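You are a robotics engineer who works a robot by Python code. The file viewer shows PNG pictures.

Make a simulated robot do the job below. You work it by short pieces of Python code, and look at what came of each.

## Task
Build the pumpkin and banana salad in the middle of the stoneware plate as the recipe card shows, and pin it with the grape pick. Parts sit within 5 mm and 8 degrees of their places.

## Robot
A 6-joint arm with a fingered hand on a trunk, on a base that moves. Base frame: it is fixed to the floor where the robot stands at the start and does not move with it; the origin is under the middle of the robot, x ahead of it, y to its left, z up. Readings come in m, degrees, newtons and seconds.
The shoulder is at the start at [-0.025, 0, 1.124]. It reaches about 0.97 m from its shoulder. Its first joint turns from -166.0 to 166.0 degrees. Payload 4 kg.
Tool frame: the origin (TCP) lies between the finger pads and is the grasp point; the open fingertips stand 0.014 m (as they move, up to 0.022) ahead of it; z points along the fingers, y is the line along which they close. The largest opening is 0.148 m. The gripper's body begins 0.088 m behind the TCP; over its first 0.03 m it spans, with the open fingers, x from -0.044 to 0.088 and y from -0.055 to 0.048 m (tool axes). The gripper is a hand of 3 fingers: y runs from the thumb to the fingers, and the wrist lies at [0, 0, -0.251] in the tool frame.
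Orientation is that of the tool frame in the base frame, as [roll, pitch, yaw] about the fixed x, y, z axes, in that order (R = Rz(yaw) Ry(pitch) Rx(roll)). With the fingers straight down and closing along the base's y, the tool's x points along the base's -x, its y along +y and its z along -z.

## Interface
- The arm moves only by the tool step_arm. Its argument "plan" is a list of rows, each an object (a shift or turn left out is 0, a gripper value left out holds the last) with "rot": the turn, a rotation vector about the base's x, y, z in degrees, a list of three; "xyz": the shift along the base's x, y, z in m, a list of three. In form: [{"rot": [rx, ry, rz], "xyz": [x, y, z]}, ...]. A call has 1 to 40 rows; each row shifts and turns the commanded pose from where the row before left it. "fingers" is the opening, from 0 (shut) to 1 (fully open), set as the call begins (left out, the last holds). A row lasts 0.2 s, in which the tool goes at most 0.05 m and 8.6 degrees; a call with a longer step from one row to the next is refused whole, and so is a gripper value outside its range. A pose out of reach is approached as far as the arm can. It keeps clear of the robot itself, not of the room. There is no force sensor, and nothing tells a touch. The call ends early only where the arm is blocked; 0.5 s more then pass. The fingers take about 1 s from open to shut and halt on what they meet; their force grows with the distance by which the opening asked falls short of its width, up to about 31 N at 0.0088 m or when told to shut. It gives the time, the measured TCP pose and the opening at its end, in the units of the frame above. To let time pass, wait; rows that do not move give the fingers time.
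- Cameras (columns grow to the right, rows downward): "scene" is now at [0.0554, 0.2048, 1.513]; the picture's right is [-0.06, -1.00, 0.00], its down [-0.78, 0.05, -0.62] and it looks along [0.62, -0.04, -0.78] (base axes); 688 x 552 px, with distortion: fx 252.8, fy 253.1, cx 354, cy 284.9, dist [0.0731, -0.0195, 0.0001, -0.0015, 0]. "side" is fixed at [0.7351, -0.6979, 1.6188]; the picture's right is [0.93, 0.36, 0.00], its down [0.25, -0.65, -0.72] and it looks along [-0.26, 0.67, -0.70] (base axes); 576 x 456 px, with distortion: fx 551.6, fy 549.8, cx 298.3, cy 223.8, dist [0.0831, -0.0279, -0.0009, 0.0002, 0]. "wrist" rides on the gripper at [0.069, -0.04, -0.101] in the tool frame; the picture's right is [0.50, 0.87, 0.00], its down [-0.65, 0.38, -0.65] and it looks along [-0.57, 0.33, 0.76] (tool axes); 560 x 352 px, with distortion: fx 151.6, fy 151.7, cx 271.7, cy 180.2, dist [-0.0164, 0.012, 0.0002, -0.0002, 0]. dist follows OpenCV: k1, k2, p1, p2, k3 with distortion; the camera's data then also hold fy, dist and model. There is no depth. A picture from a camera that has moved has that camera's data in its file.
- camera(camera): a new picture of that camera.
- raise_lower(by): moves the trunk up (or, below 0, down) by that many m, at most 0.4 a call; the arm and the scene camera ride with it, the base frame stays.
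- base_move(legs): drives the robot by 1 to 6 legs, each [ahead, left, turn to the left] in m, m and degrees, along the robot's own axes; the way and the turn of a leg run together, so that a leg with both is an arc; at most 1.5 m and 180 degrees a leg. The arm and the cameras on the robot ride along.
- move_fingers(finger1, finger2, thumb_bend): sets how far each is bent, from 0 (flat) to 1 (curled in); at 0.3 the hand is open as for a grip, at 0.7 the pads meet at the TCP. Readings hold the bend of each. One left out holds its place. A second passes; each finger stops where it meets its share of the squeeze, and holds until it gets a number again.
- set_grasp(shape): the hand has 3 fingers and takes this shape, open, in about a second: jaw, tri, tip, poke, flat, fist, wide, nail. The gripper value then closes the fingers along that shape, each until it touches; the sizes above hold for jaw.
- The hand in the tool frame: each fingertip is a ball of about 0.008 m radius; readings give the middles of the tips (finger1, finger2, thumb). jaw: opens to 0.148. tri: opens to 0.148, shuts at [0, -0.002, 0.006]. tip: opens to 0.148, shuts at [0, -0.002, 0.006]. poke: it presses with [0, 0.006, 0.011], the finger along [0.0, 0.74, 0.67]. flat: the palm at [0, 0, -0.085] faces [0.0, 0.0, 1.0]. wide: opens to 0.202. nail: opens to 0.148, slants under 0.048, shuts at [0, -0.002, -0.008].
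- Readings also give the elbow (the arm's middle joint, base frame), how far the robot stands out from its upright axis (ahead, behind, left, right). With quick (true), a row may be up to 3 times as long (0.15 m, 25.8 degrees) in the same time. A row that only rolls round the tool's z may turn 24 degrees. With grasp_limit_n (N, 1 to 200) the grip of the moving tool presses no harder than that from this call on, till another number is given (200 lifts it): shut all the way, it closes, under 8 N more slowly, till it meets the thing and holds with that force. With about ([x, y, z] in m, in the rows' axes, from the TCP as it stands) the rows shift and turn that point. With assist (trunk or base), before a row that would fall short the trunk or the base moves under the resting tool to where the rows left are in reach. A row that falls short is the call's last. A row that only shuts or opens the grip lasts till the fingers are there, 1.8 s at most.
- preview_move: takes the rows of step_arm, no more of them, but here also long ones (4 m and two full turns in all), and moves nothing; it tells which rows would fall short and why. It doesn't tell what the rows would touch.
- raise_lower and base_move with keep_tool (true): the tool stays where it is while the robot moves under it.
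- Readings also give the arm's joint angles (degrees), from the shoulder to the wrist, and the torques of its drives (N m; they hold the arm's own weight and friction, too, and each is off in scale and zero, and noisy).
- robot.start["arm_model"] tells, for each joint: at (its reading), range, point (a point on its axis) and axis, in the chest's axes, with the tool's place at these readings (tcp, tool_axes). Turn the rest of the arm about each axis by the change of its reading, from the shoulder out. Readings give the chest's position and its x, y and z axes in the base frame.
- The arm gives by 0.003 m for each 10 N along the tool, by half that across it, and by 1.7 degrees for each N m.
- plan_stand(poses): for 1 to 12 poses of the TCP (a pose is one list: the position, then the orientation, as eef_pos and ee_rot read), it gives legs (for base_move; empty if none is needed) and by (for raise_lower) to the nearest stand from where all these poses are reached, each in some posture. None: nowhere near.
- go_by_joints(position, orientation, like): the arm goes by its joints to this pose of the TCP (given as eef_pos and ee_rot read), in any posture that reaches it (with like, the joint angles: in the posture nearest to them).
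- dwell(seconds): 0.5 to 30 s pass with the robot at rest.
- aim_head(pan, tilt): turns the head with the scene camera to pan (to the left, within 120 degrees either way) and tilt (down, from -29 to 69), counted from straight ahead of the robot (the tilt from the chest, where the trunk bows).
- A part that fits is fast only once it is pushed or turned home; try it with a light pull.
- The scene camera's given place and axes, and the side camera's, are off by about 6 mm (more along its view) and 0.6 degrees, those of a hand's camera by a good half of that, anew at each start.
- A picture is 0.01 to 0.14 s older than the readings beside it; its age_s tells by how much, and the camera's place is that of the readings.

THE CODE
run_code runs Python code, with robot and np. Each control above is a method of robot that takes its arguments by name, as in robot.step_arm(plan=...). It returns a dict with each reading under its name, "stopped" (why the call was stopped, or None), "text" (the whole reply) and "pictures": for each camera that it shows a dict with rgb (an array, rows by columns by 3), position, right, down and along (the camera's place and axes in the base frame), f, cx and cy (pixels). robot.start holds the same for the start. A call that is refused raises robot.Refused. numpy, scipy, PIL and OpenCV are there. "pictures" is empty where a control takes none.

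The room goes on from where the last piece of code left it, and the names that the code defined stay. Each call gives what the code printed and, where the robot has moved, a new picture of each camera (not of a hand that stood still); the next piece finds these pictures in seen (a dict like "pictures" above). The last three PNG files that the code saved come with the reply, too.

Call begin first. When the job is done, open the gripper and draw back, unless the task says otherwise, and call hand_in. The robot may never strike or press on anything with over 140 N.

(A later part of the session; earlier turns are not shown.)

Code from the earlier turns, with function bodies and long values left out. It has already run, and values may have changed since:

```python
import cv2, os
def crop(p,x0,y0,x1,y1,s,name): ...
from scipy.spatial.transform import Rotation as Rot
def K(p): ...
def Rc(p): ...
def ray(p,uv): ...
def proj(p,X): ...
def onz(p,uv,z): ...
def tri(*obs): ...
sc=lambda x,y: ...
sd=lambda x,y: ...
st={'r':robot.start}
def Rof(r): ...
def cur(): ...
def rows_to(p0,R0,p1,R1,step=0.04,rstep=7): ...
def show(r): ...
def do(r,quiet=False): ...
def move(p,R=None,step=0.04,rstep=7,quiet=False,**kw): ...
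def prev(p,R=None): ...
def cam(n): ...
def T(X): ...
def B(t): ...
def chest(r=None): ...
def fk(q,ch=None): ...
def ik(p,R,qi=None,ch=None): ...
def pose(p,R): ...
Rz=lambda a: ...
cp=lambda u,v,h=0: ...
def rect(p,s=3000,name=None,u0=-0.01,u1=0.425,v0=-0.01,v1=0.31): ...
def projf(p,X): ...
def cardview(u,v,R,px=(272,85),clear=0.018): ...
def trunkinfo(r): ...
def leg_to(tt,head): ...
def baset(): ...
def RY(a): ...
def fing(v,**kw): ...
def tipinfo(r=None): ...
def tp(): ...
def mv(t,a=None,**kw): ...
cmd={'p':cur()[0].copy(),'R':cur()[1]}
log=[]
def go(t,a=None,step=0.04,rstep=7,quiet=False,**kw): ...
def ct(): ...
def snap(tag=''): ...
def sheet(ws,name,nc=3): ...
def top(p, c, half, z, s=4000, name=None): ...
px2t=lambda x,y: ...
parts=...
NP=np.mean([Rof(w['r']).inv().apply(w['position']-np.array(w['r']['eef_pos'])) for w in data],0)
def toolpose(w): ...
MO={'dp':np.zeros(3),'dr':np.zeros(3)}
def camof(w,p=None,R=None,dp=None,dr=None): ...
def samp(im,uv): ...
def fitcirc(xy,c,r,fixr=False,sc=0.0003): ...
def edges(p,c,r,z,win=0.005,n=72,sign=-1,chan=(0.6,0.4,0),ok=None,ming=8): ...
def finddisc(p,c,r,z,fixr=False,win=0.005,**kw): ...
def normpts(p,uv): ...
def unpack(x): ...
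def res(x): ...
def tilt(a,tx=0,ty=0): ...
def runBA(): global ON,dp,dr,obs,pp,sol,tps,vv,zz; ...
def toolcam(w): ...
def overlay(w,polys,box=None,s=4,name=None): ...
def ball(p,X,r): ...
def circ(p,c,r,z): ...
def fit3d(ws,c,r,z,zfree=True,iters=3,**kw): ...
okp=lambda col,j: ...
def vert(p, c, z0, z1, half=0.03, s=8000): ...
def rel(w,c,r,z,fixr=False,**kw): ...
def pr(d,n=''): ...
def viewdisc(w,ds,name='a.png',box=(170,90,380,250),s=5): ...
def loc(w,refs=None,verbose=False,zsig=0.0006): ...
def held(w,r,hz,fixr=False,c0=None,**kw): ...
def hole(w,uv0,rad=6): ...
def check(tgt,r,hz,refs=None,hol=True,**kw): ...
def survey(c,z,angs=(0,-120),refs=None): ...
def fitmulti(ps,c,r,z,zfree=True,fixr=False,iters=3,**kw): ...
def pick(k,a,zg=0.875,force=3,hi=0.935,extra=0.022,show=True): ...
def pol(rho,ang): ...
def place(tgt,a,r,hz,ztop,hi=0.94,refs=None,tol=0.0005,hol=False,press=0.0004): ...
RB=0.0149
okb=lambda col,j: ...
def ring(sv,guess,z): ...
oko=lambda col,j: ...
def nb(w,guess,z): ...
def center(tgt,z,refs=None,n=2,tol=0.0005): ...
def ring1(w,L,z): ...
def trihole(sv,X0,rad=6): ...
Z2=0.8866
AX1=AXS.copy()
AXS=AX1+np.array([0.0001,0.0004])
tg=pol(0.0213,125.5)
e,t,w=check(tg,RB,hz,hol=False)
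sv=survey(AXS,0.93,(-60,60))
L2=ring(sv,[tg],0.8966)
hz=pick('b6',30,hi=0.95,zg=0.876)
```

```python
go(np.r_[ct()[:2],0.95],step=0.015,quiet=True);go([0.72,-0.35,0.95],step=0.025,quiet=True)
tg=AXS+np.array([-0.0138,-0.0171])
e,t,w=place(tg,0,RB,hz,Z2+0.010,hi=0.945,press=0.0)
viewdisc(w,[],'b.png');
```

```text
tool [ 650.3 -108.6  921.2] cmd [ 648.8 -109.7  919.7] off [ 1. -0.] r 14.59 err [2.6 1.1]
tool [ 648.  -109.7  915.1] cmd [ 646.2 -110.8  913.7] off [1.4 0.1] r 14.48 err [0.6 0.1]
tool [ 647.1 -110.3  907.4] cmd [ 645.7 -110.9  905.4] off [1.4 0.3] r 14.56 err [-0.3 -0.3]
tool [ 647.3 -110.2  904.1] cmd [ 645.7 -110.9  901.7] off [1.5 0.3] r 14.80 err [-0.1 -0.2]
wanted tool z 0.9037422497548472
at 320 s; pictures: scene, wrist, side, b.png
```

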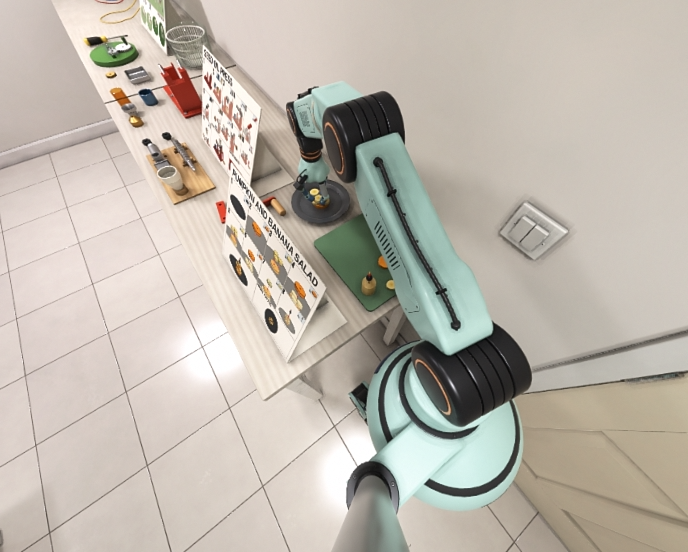

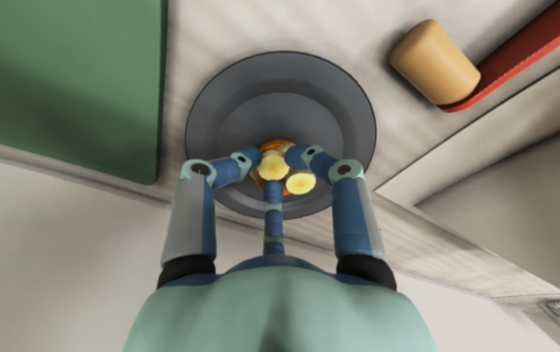

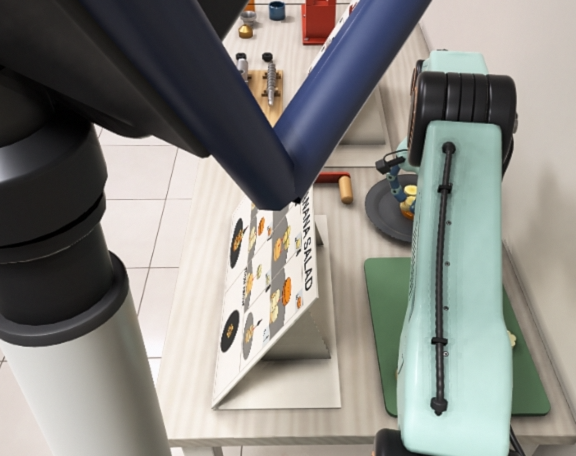

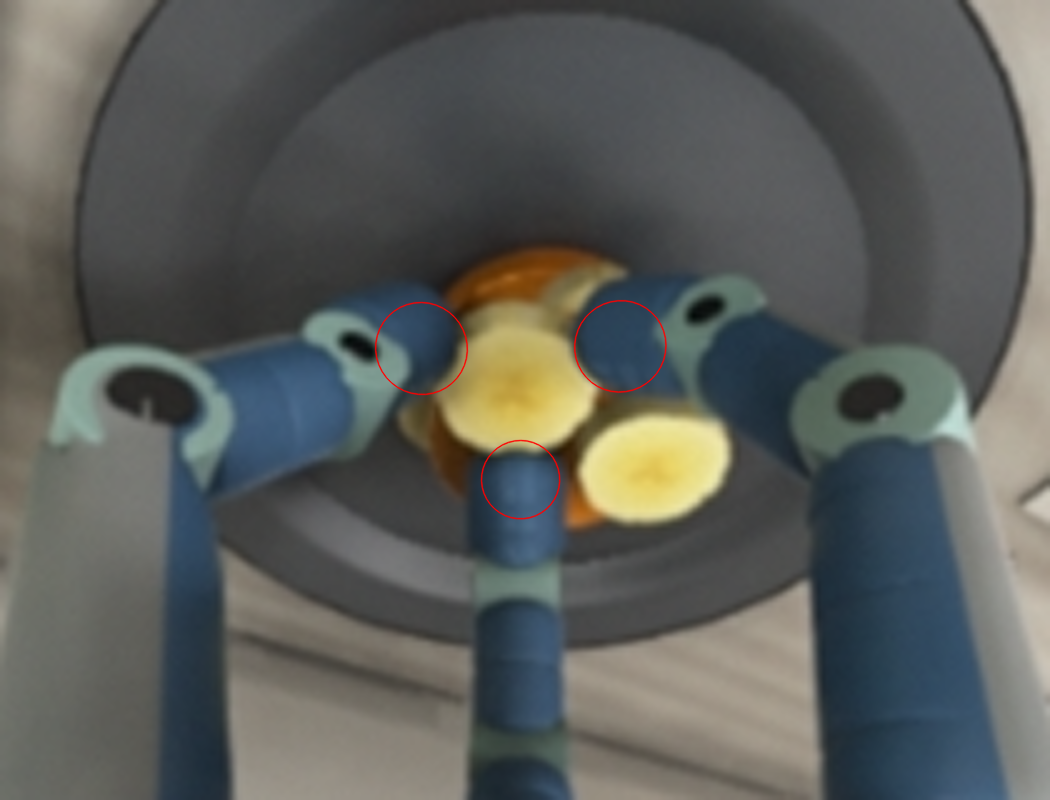

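```python
fing(0.26);e,t,w=check(tg,RB,hz,hol=False)
go(ct()+[0,0,0.02],step=0.005,quiet=True);fing(0.5)
sv=survey(AXS,0.93,(0,120))
L2=ring(sv,L2[:1]+[tg],0.8966);print([(l-AXS)*1000 for l in L2])
sheet([top(p,AXS,0.05,0.8866,5000) for w,p in sv],'b.png',2)
go(np.r_[ct()[:2],0.96],65,quiet=True,fingers=0.33)
go([0.68,-0.35,1.0],65);go(np.r_[parts['b5'][0],1.0],65,step=0.03)
go(np.r_[parts['b5'][0],0.95],65,step=0.02)
```

```text
tool [ 647.3 -110.4  903.3] cmd [ 645.7 -110.9  901.7] off [1.8 0.7] r 14.89 err [ 0.3 -0. ]
loc off [ 0.16 -0.75  1.23] n [151] med 0.16
loc off [ 0.46 -1.68  0.12] n [151] med 0.34
c-PC [-10.96  16.97] r 14.80 z 896.75 n 144 med 0.19
    rho 20.1 ang 124.4
c-PC [-13.88 -17.14] r 14.85 z 896.33 n 144 med 0.23
    rho 22.6 ang 230.8
[array([-11.3474,  16.5845]), array([-14.2709, -17.5205])]
t 331.6 cmd [ 0.68 -0.35  1.  ] err mm [2.4 3.2 0.1] deg [ 0.1  -0.27 -0.1 ] q [19.7, 16.6, 0.0, 114.2, 2.7, 43.2, -86.4] gap 0.0474
t 333.3 cmd [ 0.6548 -0.5049  1.    ] err mm [ 0.9  2.  -0.9] deg [ 0.19 -0.31 -0.1 ] q [25.4, -1.6, 0.0, 142.0, 4.4, 33.7, -93.7] gap 0.0474
t 334.4 cmd [ 0.6548 -0.5049  0.95  ] err mm [ 1.2  3.1 -1.5] deg [ 0.01 -0.22 -0.1 ] q [25.0, 6.9, 0.0, 144.1, 5.9, 23.3, -95.1] gap 0.0474
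at 334 s; pictures: scene, wrist, side, b.png
```

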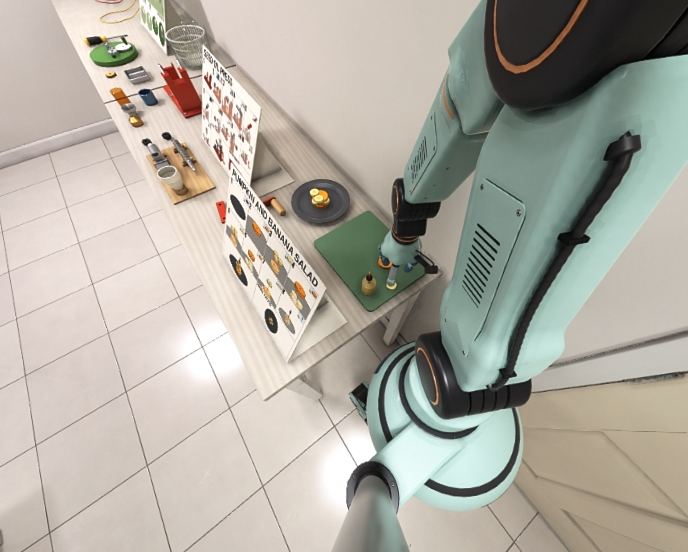

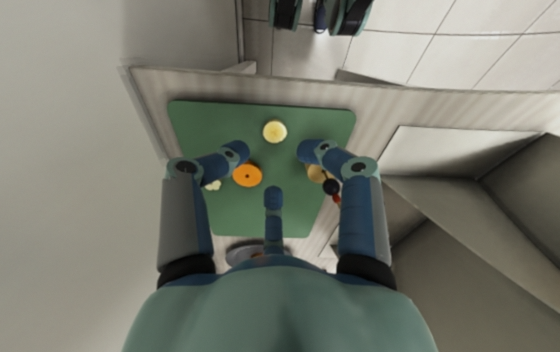

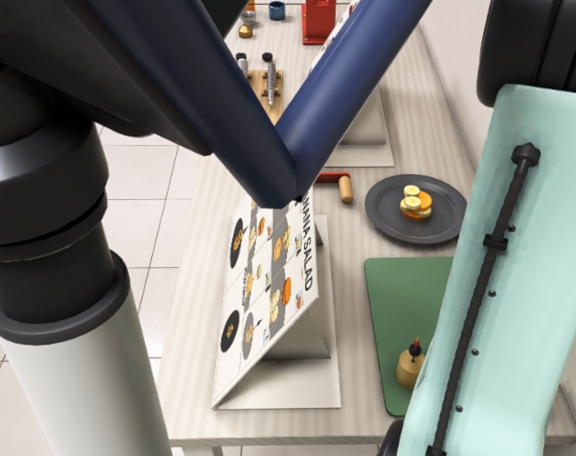

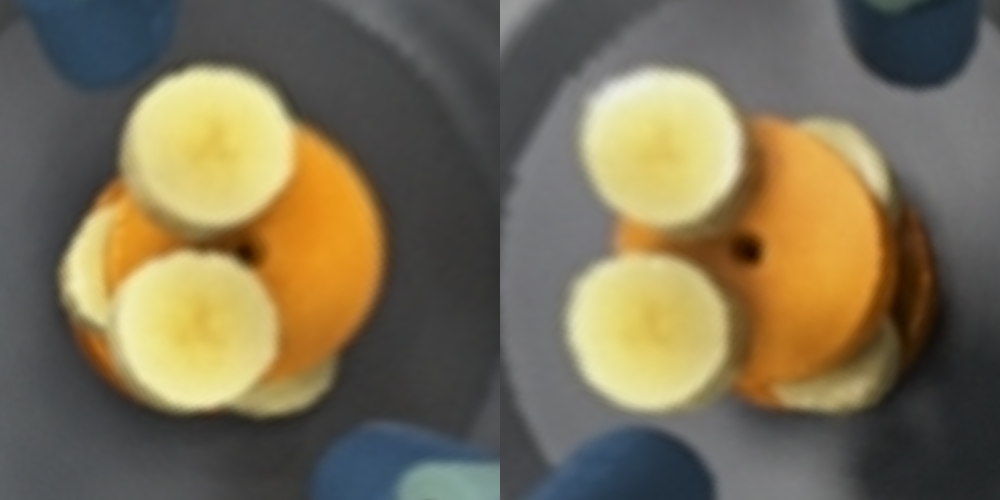

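```python
hz=pick('b5',65,hi=0.95,zg=0.8765,extra=0.019)
go(np.r_[ct()[:2],0.95],step=0.015,quiet=True);go([0.69,-0.47,1.0],step=0.025,quiet=True);go([0.69,-0.33,0.98],step=0.025,quiet=True)
tg=pol(0.0228,-1)
zt=Z2+0.010+hz
A3=-34.5
go(np.r_[tg,0.95],A3,step=0.03,quiet=True)
go(np.r_[tg,zt+0.018],step=0.015,quiet=True);e,t,w=check(tg,RB,hz,hol=False)
go(np.r_[ct()[:2]-e,ct()[2]-0.008],step=0.006,quiet=True);e,t,w=check(tg,RB,hz,hol=False);nb(w,L2,0.8966)
def clear(w,t,e):
    c=tg+e
    for ang in (270+A3,150+A3):
        f=c+0.023*np.array([np.cos(np.radians(ang)),np.sin(np.radians(ang))])
        print('   finger',ang,'to neighbours',[round(np.linalg.norm(f-l)*1000,1) for l in L2])
clear(w,t,e);viewdisc(w,[],'b.png');
```

```text
b5 c [ 654.8 -506.2] r 14.6 n 67 rms 0.27 off from tool [-1.1 -3.2] tool [ 656.  -503.1  896.6] cmd [ 654.8 -504.9  897. ]
b5 c [ 655.1 -506.3] r 14.6 n 66 rms 0.26 off from tool [-1.1  0.2] tool [ 656.2 -506.5  876.3] cmd [ 653.6 -508.1  876.5]
gap 0.0252 bend [0.63, 0.63, 0.63] tips [[0.0176, 0.0101, 0.0058], [-0.0185, 0.0106, 0.0059], [0.0002, -0.0205, 0.0058]] rad [0.0203 0.0213 0.0205]
b5 c [ 656.6 -506. ] r 14.7 n 43 rms 0.27 off from tool [0.5 0.7] tool [ 656.1 -506.7  876.4] cmd [ 653.6 -508.1  876.5]
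hz 0.006246804378206905 held off [0.5309 0.5092] r 14.575072073180666 42 gap 0.0252
tool [686.6 -89.9 922.5] cmd [685.4 -93.  920.8] off [-0.2 -0. ] r 15.18 err [1.1 3.1]
tool [685.5 -93.3 914.4] cmd [684.3 -96.1 912.8] off [-0.1  0. ] r 15.12 err [ 0.  -0.2]
     neighbours moved  [0.1 0.1] [-0.1  0. ]
   finger 235.5 to neighbours [np.float64(41.9), np.float64(24.2)]
   finger 115.5 to neighbours [np.float64(24.5), np.float64(46.4)]
at 348 s; pictures: scene, wrist, side, a.png, b.png
```

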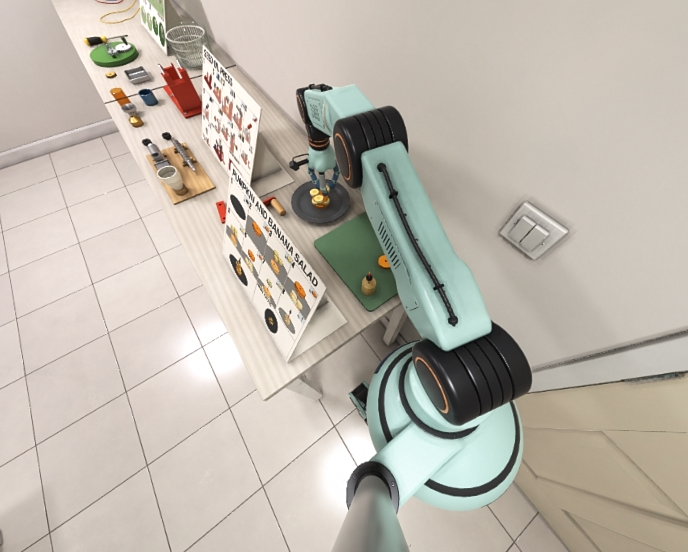

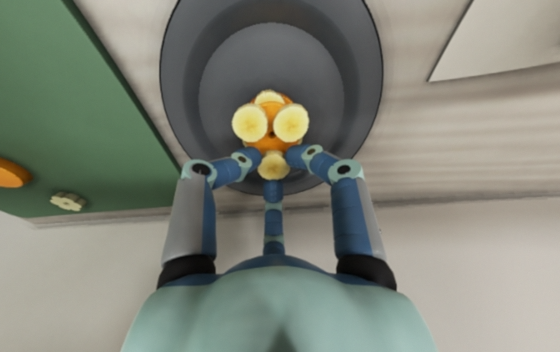

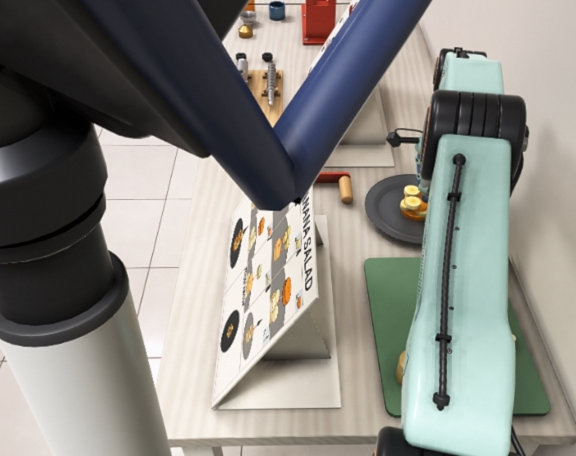

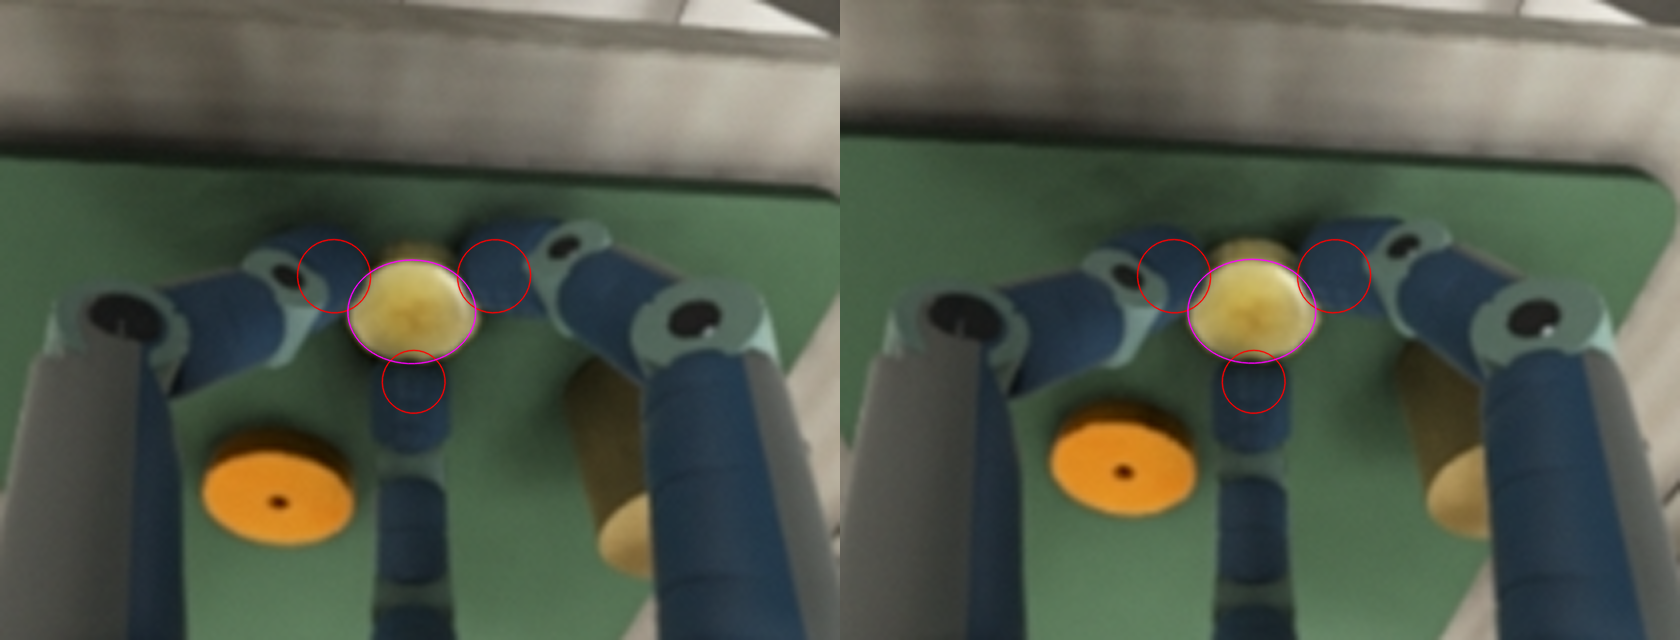

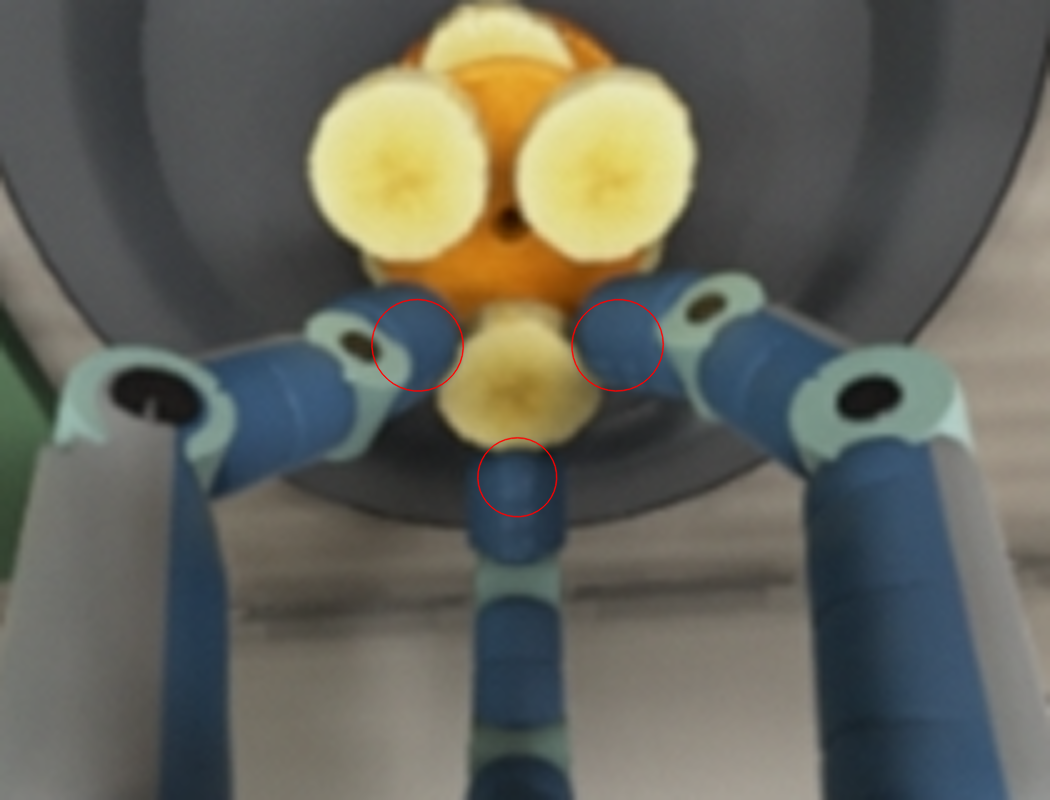

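```python
tt=np.array([0.6851,-0.0931])
for zz_ in (0.909,0.906,0.904,zt):
    go(np.r_[ct()[:2]-(t[:2]-tt)*0.7,ct()[2]-(t[2]-zz_)],step=0.002,quiet=True);e,t,w=check(tg,RB,hz,hol=False);nb(w,L2,0.8966)
viewdisc(w,[],'b.png');print(zt)
```

```text
tool [684.8 -92.8 909. ] cmd [684.1 -96.  907.4] off [ 0.4 -0.1] r 14.78 err [-0.2  0.1]
     neighbours moved  [-0.2  0.1] [-0.3 -0. ]
tool [685.3 -92.9 905.8] cmd [684.3 -96.2 904.4] off [ 0.4 -0.1] r 14.76 err [0.3 0. ]
     neighbours moved  [-0.2  0.1] [-0.4  0. ]
tool [685.2 -93.5 904.2] cmd [684.2 -96.4 902.6] off [ 0.6 -0.1] r 14.72 err [ 0.4 -0.6]
     neighbours moved  [-0.1  0.1] [-0.3 -0. ]
tool [685.4 -93.4 904. ] cmd [684.1 -96.1 901.2] off [ 0.8 -0.3] r 14.73 err [ 0.8 -0.7]
     neighbours moved  [0.  0.2] [-0.2 -0. ]
0.902846804378207
at 350 s; pictures: scene, wrist, side, b.png
```

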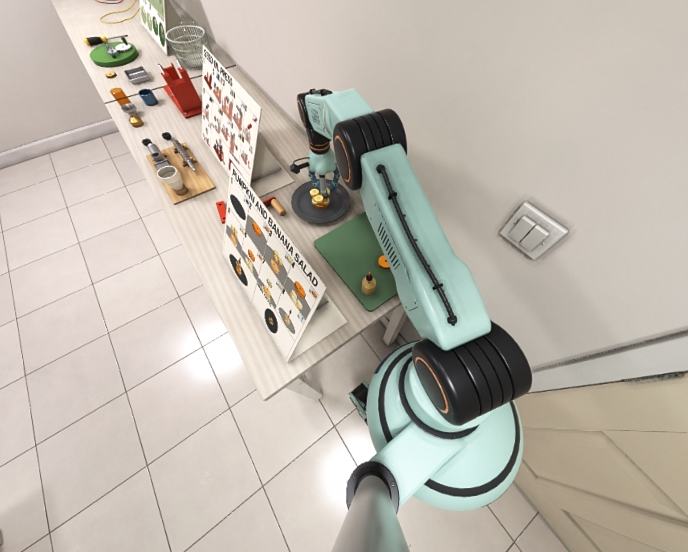

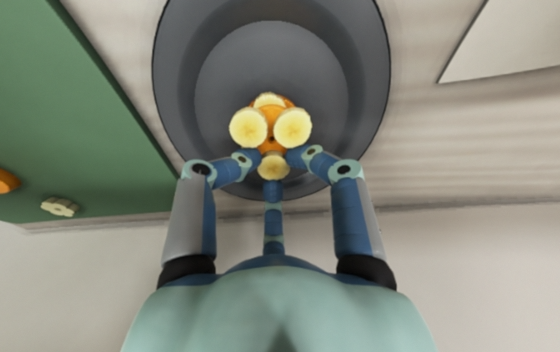

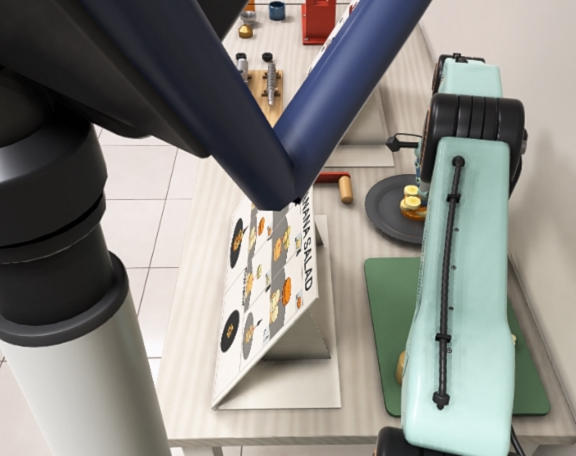

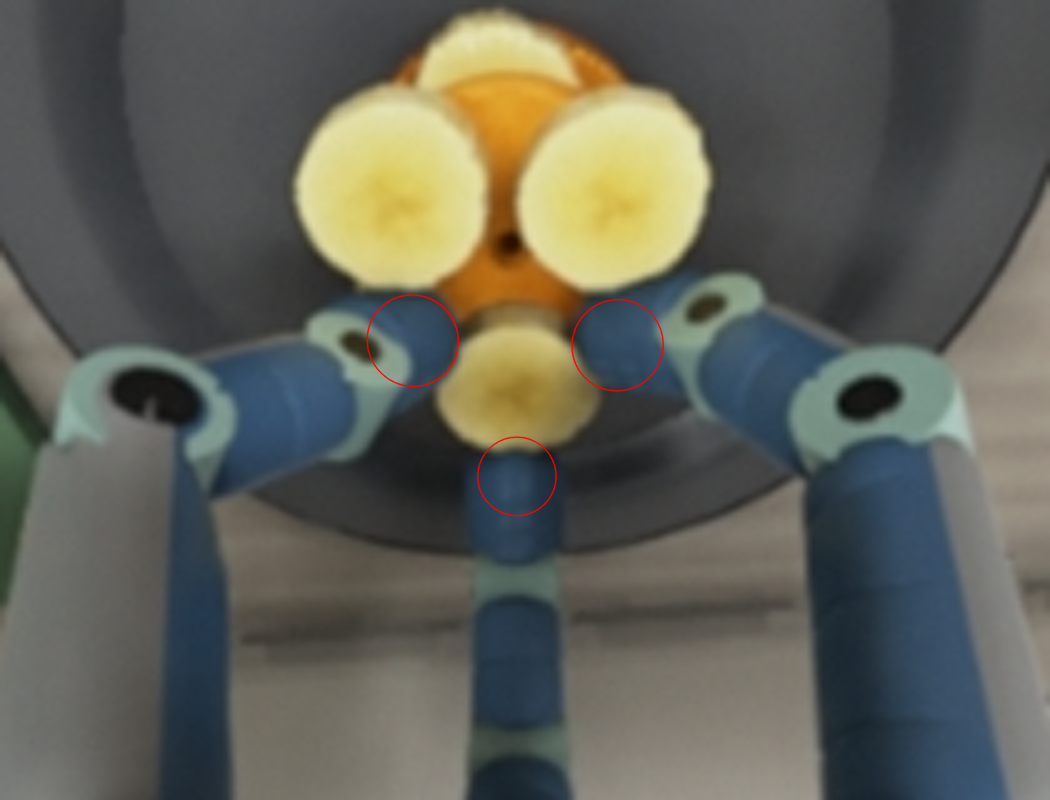

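```python
go(ct()+[-0.0007,0.0003,0.0008],quiet=True);e,t,w=check(tg,RB,hz,hol=False);nb(w,L2,0.8966)
fing(0.228);tipinfo();e,t,w=check(tg,RB,hz,hol=False);nb(w,L2,0.8966)
go(ct()+[0,0,0.02],step=0.004,quiet=True);fing(0.7)
sv=survey(AXS,0.935,(-30,90))
L2=ring(sv,L2+[tg+e],0.8966);print([(l-AXS)*1000 for l in L2])
sheet([top(p,AXS,0.05,0.8966,5000) for w,p in sv],'b.png',2)
```

```text
tool [684.8 -93.1 903.8] cmd [683.4 -95.8 902. ] off [ 1.1 -0.6] r 14.74 err [ 0.5 -0.7]
     neighbours moved  [0.1 0.2] [-0.4  0. ]
gap 0.0336 bend [0.61, 0.6, 0.6] tips [[0.0214, 0.0126, 0.0055], [-0.0234, 0.012, 0.0056], [-0.0002, -0.0253, 0.0056]] rad [0.0248 0.0263 0.0253]
tool [684.6 -93.1 903.1] cmd [683.4 -95.8 902. ] off [ 1.5 -0.9] r 14.82 err [ 0.8 -1. ]
     neighbours moved  [-0.   0.2] [-0.5  0.1]
loc off [-1.24 -0.13  0.91] n [158] med 0.18
loc off [ 0.74 -1.65  1.17] n [162] med 0.28
c-PC [-10.85  17.29] r 14.91 z 896.54 n 144 med 0.20
    rho 20.3 ang 123.6
c-PC [-14.11 -16.8 ] r 14.90 z 896.38 n 144 med 0.25
    rho 22.5 ang 229.8
c-PC [23.91 -0.75] r 14.81 z 896.68 n 144 med 0.21
    rho 23.5 ang 357.2
[array([-11.2451,  16.9022]), array([-14.5012, -17.1877]), array([23.517 , -1.1362])]
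at 360 s; pictures: scene, wrist, side, b.png
```

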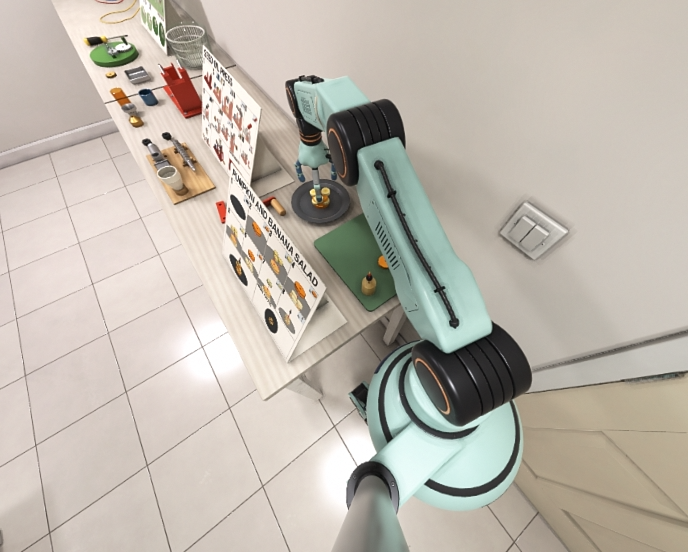

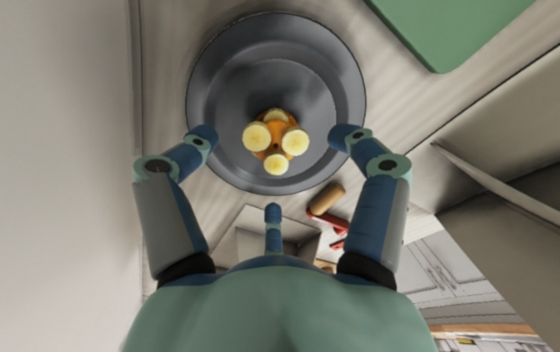

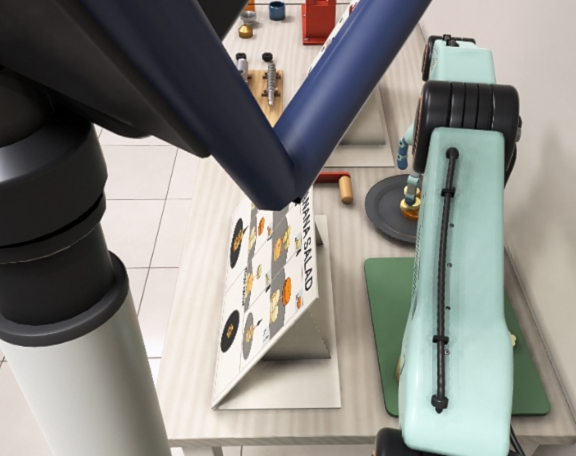

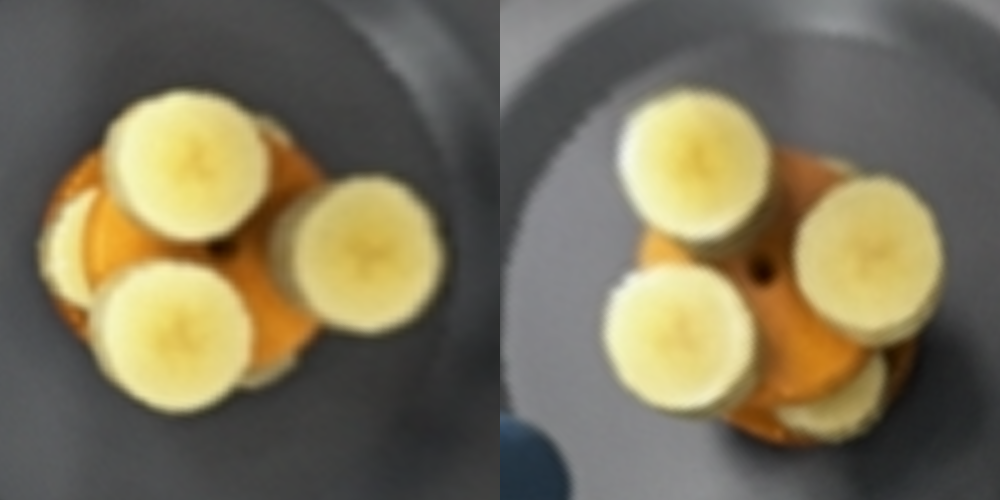

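```python
def find1(w,g,z):
    p,t=loc(w);d=finddisc(p,g,RB,z,fixr=True,chan=(0,0.6,0.4),ok=okb,win=0.004);return d['c'],t,d['n']
def nudge(c,goal,ztop,fi=2,hi=0.925):
    u=(goal-c)/np.linalg.norm(goal-c);out=np.degrees(np.arctan2(-u[1],-u[0]))
    a=(out-(150,30,270)[fi]+180)%360-180
    tip=np.array(st['r']['fingertips'][fi]);tv=T(RY(a).apply(tip))
    tool=c-u*(0.023+0.004)-tv[:2];zt=ztop-0.0025+tip[2]
    print('yaw',round(a),'tool',tool)
    go(np.r_[ct()[:2],max(hi,ct()[2])],quiet=True);go(np.r_[tool,ct()[2]],a,quiet=True)
    go(np.r_[tool,zt+0.014],step=0.01,quiet=True);center(tool,zt+0.014,n=1)
    go(ct()+[0,0,-0.014],step=0.005,quiet=True);w=center(tool,zt,n=1)
    c,t,n=find1(w,c,ztop)
    for i in range(9):
        rem=(goal-c)@u;gapf=(c-(t[:2]+tv[:2]))@u-0.023
        lat=(c-(t[:2]+tv[:2]));lat=lat-u*(lat@u)
        print('  at',np.round((c-AXS)*1000,1),'rem %.1f gap %.1f lat'%(rem*1000,gapf*1000),np.round(lat*1000,1),n)
        if rem<0.0005: break
        s_=min(max(gapf,0)*0.7+rem*0.7,0.002)
        go(np.r_[ct()[:2]+u*s_+lat*0.4,ct()[2]],step=0.001,quiet=True);w=snap();c,t,n=find1(w,c,ztop)
    im=viewdisc(w,[],None,(130,60,420,250),3)
    go(np.r_[ct()[:2]-u*0.004,ct()[2]],step=0.002,quiet=True);go(np.r_[ct()[:2],hi],step=0.008,quiet=True)
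    return c,im
RR=0.0197
L2[1],im1=nudge(L2[1],pol(RR,240),0.8966)
L2[2],im2=nudge(L2[2],pol(RR,0),0.8966,fi=1)
sheet([im1,im2],'a.png',2)
sv=survey(AXS,0.93,(-30,90))
L2=ring(sv,L2,0.8966);print([(l-AXS)*1000 for l in L2])
sheet([top(p,AXS,0.05,0.8966,5000) for w,p in sv],'b.png',2)
```

```text
yaw -88 tool [ 0.6813 -0.1092]
centred, err [-0.3 -0.1 -0.9]
centred, err [-0.4 -0.  -0.4]
  at [-14.6 -17.3] rem 4.7 gap 4.4 lat [ 0.  -0.1] 70
  at [-14.5 -17.4] rem 4.6 gap 2.7 lat [-0.   0.1] 66
  at [-14.6 -17.4] rem 4.8 gap 0.3 lat [-0.   0.3] 67
  at [-13.1 -17. ] rem 3.2 gap 0.1 lat [-0.   0.3] 68
  at [-10.  -16.5] rem 0.1 gap 0.1 lat [-0.   0.3] 67
yaw -47 tool [ 0.6549 -0.0851]
centred, err [-0.1  0.5 -1. ]
centred, err [ 0.2 -0.4 -0.2]
  at [23.8 -1.6] rem 4.4 gap 3.9 lat [-0. -0.] 61
  at [23.7 -1.5] rem 4.2 gap 2.0 lat [0.1 0.3] 62
  at [23.5 -1.5] rem 4.1 gap 0.1 lat [-0.1 -0.4] 61
  at [22.4 -1.3] rem 2.9 gap -1.0 lat [-0.1 -0.4] 62
  at [20.  -0.7] rem 0.5 gap -1.1 lat [-0.1 -0.2] 62
  at [19.8 -0.6] rem 0.2 gap -0.9 lat [-0.1 -0.2] 62
loc off [-0.61 -1.15  0.55] n [160] med 0.18
loc off [ 0.54 -1.51  1.33] n [159] med 0.26
c-PC [-11.05  17.23] r 14.88 z 896.64 n 144 med 0.21
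    rho 20.4 ang 124.2
c-PC [ -9.4  -15.95] r 14.92 z 896.25 n 144 med 0.30
    rho 19.0 ang 239.0
c-PC [19.99  0.22] r 14.81 z 896.65 n 144 med 0.23
    rho 19.6 ang 359.5
[array([-11.441 ,  16.8498]), array([ -9.7926, -16.3296]), array([19.596 , -0.1604])]
at 389 s; pictures: scene, wrist, side, a.png, b.png
```

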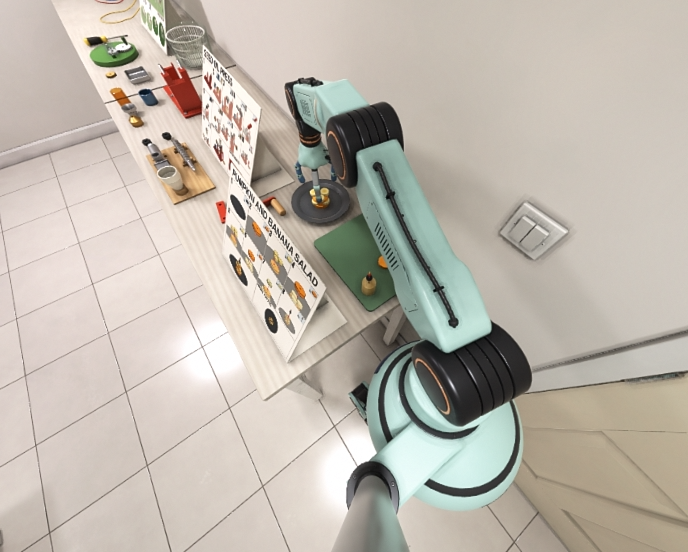

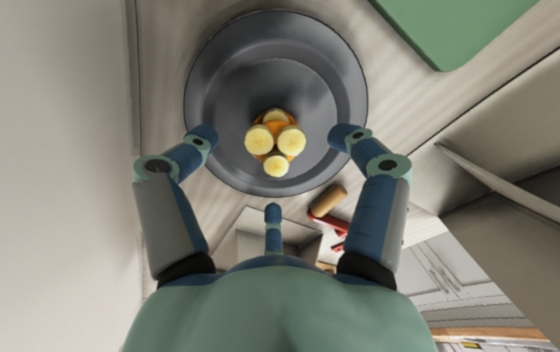

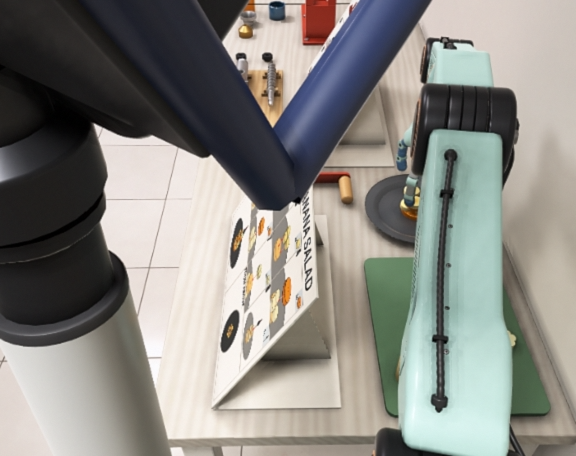

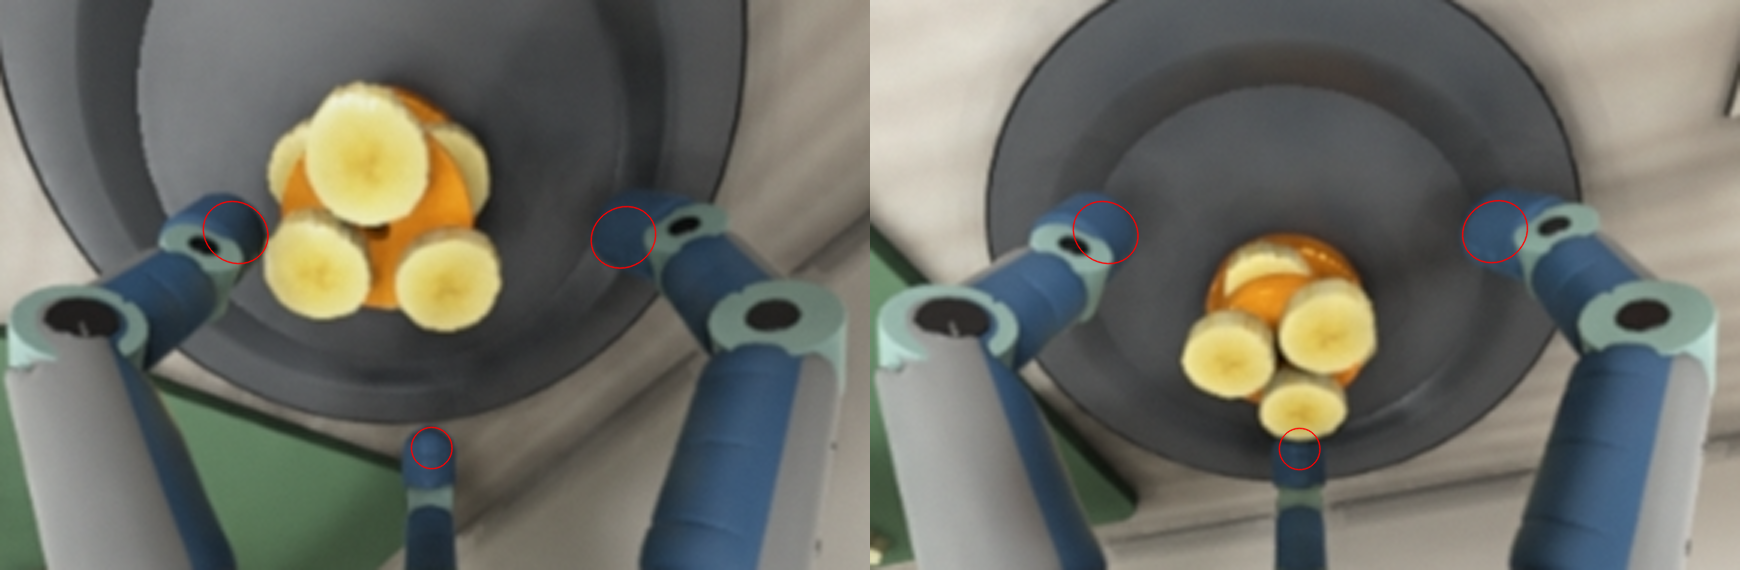

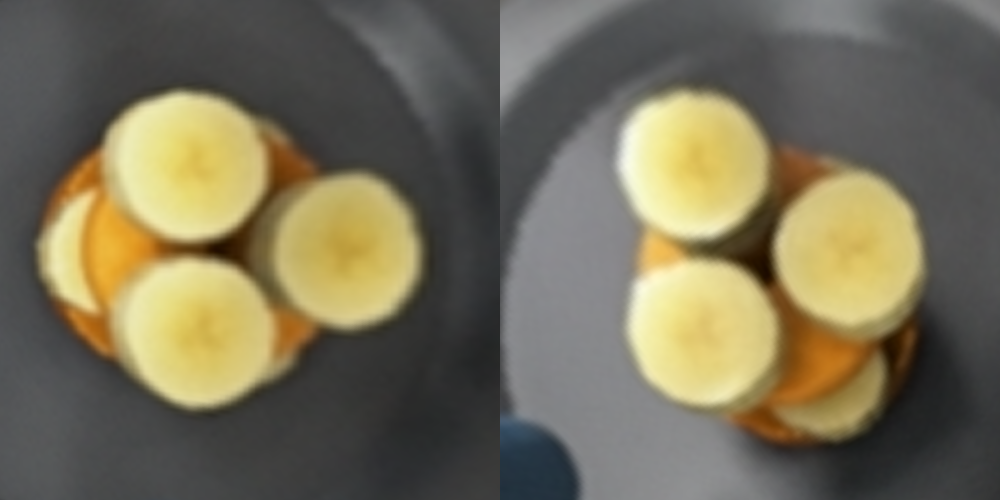

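```python
def lookdown(z,a=-120):
    off=T(RY(a).apply(NP+MO['dp']))
    go(np.r_[ct()[:2],max(ct()[2],z+0.02,0.96)],quiet=True);go(np.r_[AXS-off[:2],ct()[2]],a,quiet=True);go(np.r_[AXS-off[:2],z],step=0.02,quiet=True)
    w=snap();p,t=loc(w,verbose=True);print('cam-axis',(T(p['position'])[:2]-AXS)*1000);return w,p
def cross(im):
    im=im.copy();h,w_=im.shape[:2];cv2.drawMarker(im,(w_//2,h//2),(0,255,255),cv2.MARKER_CROSS,14,1);return im
w,p=lookdown(0.915)
sheet([cross(top(p,AXS,0.045,0.8966,7000)),cross(top(p,AXS,0.009,0.8866,35000))[:630,:630]],'a.png',2)
```

```text
!!! clock: 391.9
eef_pos: [0.6632, 0.1277, 0.9607]
ee_rot: [-179.7, -0.4, 3.1]
finger_gap: 0.1009
shape: tri
bend: [0.42, 0.42, 0.43]
fingertips: [[0.0523, 0.0301, 0.0062], [-0.0517, 0.0296, 0.0053], [0.0003, -0.0602, 0.0067]]
joint angles: [11.3, 47.8, 0.0, 63.2, 0.9, 62.6, -172.9]
joint torques: [-0.66, -24.42, 0.08, -7.13, 0.05, 0.0, 0.04]
elbow: [0.7192, -0.1957, 1.3364]
out of reach, approached as far as the arm can: row 11 (row 11: joint 6 at its end (1 is at the shoulder); short by 0.003 m and 4.0 degrees)
joints allow a turn about the tool's z of: [340.0, 0.0]
trunk travel left (down, up): [-0.293, 0.024]
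robot x, y, heading: [0.7752, -0.4977, 111.7]
stands out: [0.702, 0.263, 0.349, 0.26]
chest position: [0.7935, -0.5405, 1.1485]
chest axes: [[-0.3696, 0.9227, -0.1098], [-0.9283, -0.3718, 0.0001], [-0.0408, 0.1019, 0.994]]
head pan, tilt: [-35.0, 62.0]
Traceback (most recent call last):
  File "code54", line 8, in <module>
    w,p=lookdown(0.915)
        ~~~~~~~~^^^^^^^
  File "code54", line 4, in lookdown
    go(np.r_[ct()[:2],max(ct()[2],z+0.02,0.96)],quiet=True);go(np.r_[AXS-off[:2],ct()[2]],a,quiet=True);go(np.r_[AXS-off[:2],z],step=0.02,quiet=True)
                                                            ~~^^^^^^^^^^^^^^^^^^^^^^^^^^^^^^^^^^^^^^^^^
  File "code19", line 10, in go
    print('!!!',r['text']);cmd['p'],cmd['R']=cur();raise RuntimeError('stopped')
                                                   ^^^^^^^^^^^^^^^^^^^^^^^^^^^^^
RuntimeError: stopped
at 392 s; pictures: scene, wrist, side
```

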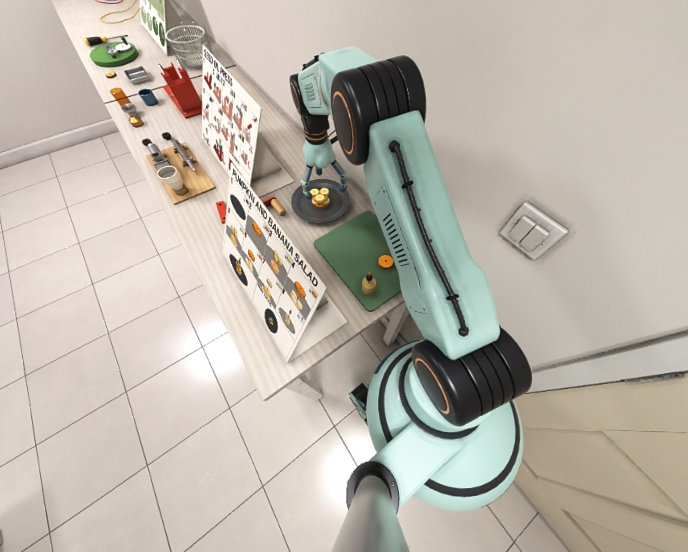

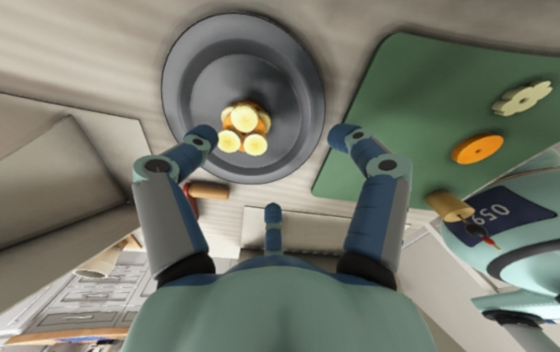

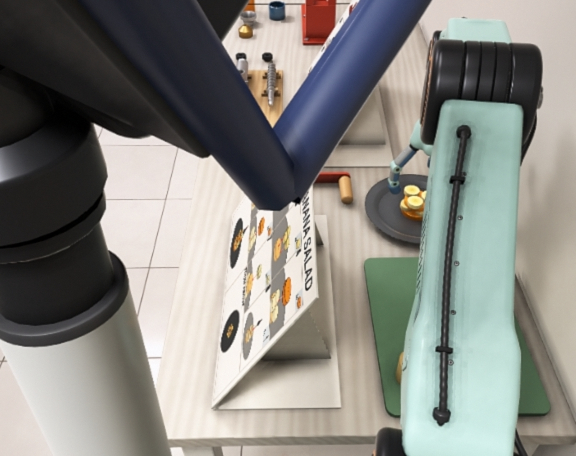

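```python
go(ct(),100);go(ct(),20)
_go=go
def yaw_now():
    x=T(cmd['R'].apply([0,1,0]));a=np.degrees(np.arctan2(-x[0],x[1]));return a if a<165 else a-360
def go(t,a=None,**kw):
    if a is not None and not isinstance(a,Rot):
        a0=yaw_now()
        if abs(a-a0)>150: _go((ct()+np.array(t))/2,(a+a0)/2,**kw)
    return _go(t,a,**kw)
print(yaw_now())
w,p=lookdown(0.915);print(log[-3:])
sheet([cross(top(p,AXS,0.045,0.8966,7000)),cross(top(p,AXS,0.009,0.8866,35020))[:630,:630]],'a.png',2)
```

```text
t 394.2 cmd [ 0.6632 -0.1277  0.9607] err mm [-0.4  0.1 -0.3] deg [-0.06 -0.21 -0.4 ] q [11.4, 48.0, 0.0, 62.8, 1.2, 63.1, -111.4] gap 0.1009
t 396.9 cmd [ 0.6632 -0.1277  0.9607] err mm [-1.6  0.3 -1.1] deg [-0.32  0.31 -0.4 ] q [11.6, 48.2, 0.0, 62.4, 1.8, 63.5, -31.8] gap 0.1009
19.999999999999982
loc off [ 0.86 -0.77  1.24] n [88] med 0.16
cam-axis [ 0.558  -0.4955]
[(array([ 0.6632, -0.1277,  0.9607]), array([-1.597 ,  0.3156, -1.1   ]), array([-0.3237,  0.3086, -0.3993])), (array([ 0.6644, -0.176 ,  0.9607]), array([ 0.1488, -0.367 , -0.5   ]), array([ 0.3097, -0.0639, -0.1997])), (array([ 0.6644, -0.176 ,  0.915 ]), array([-0.0555,  1.0071,  0.1   ]), array([ 0.2232, -0.0138, -0.1998]))]
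at 403 s; pictures: scene, wrist, side, a.png
```

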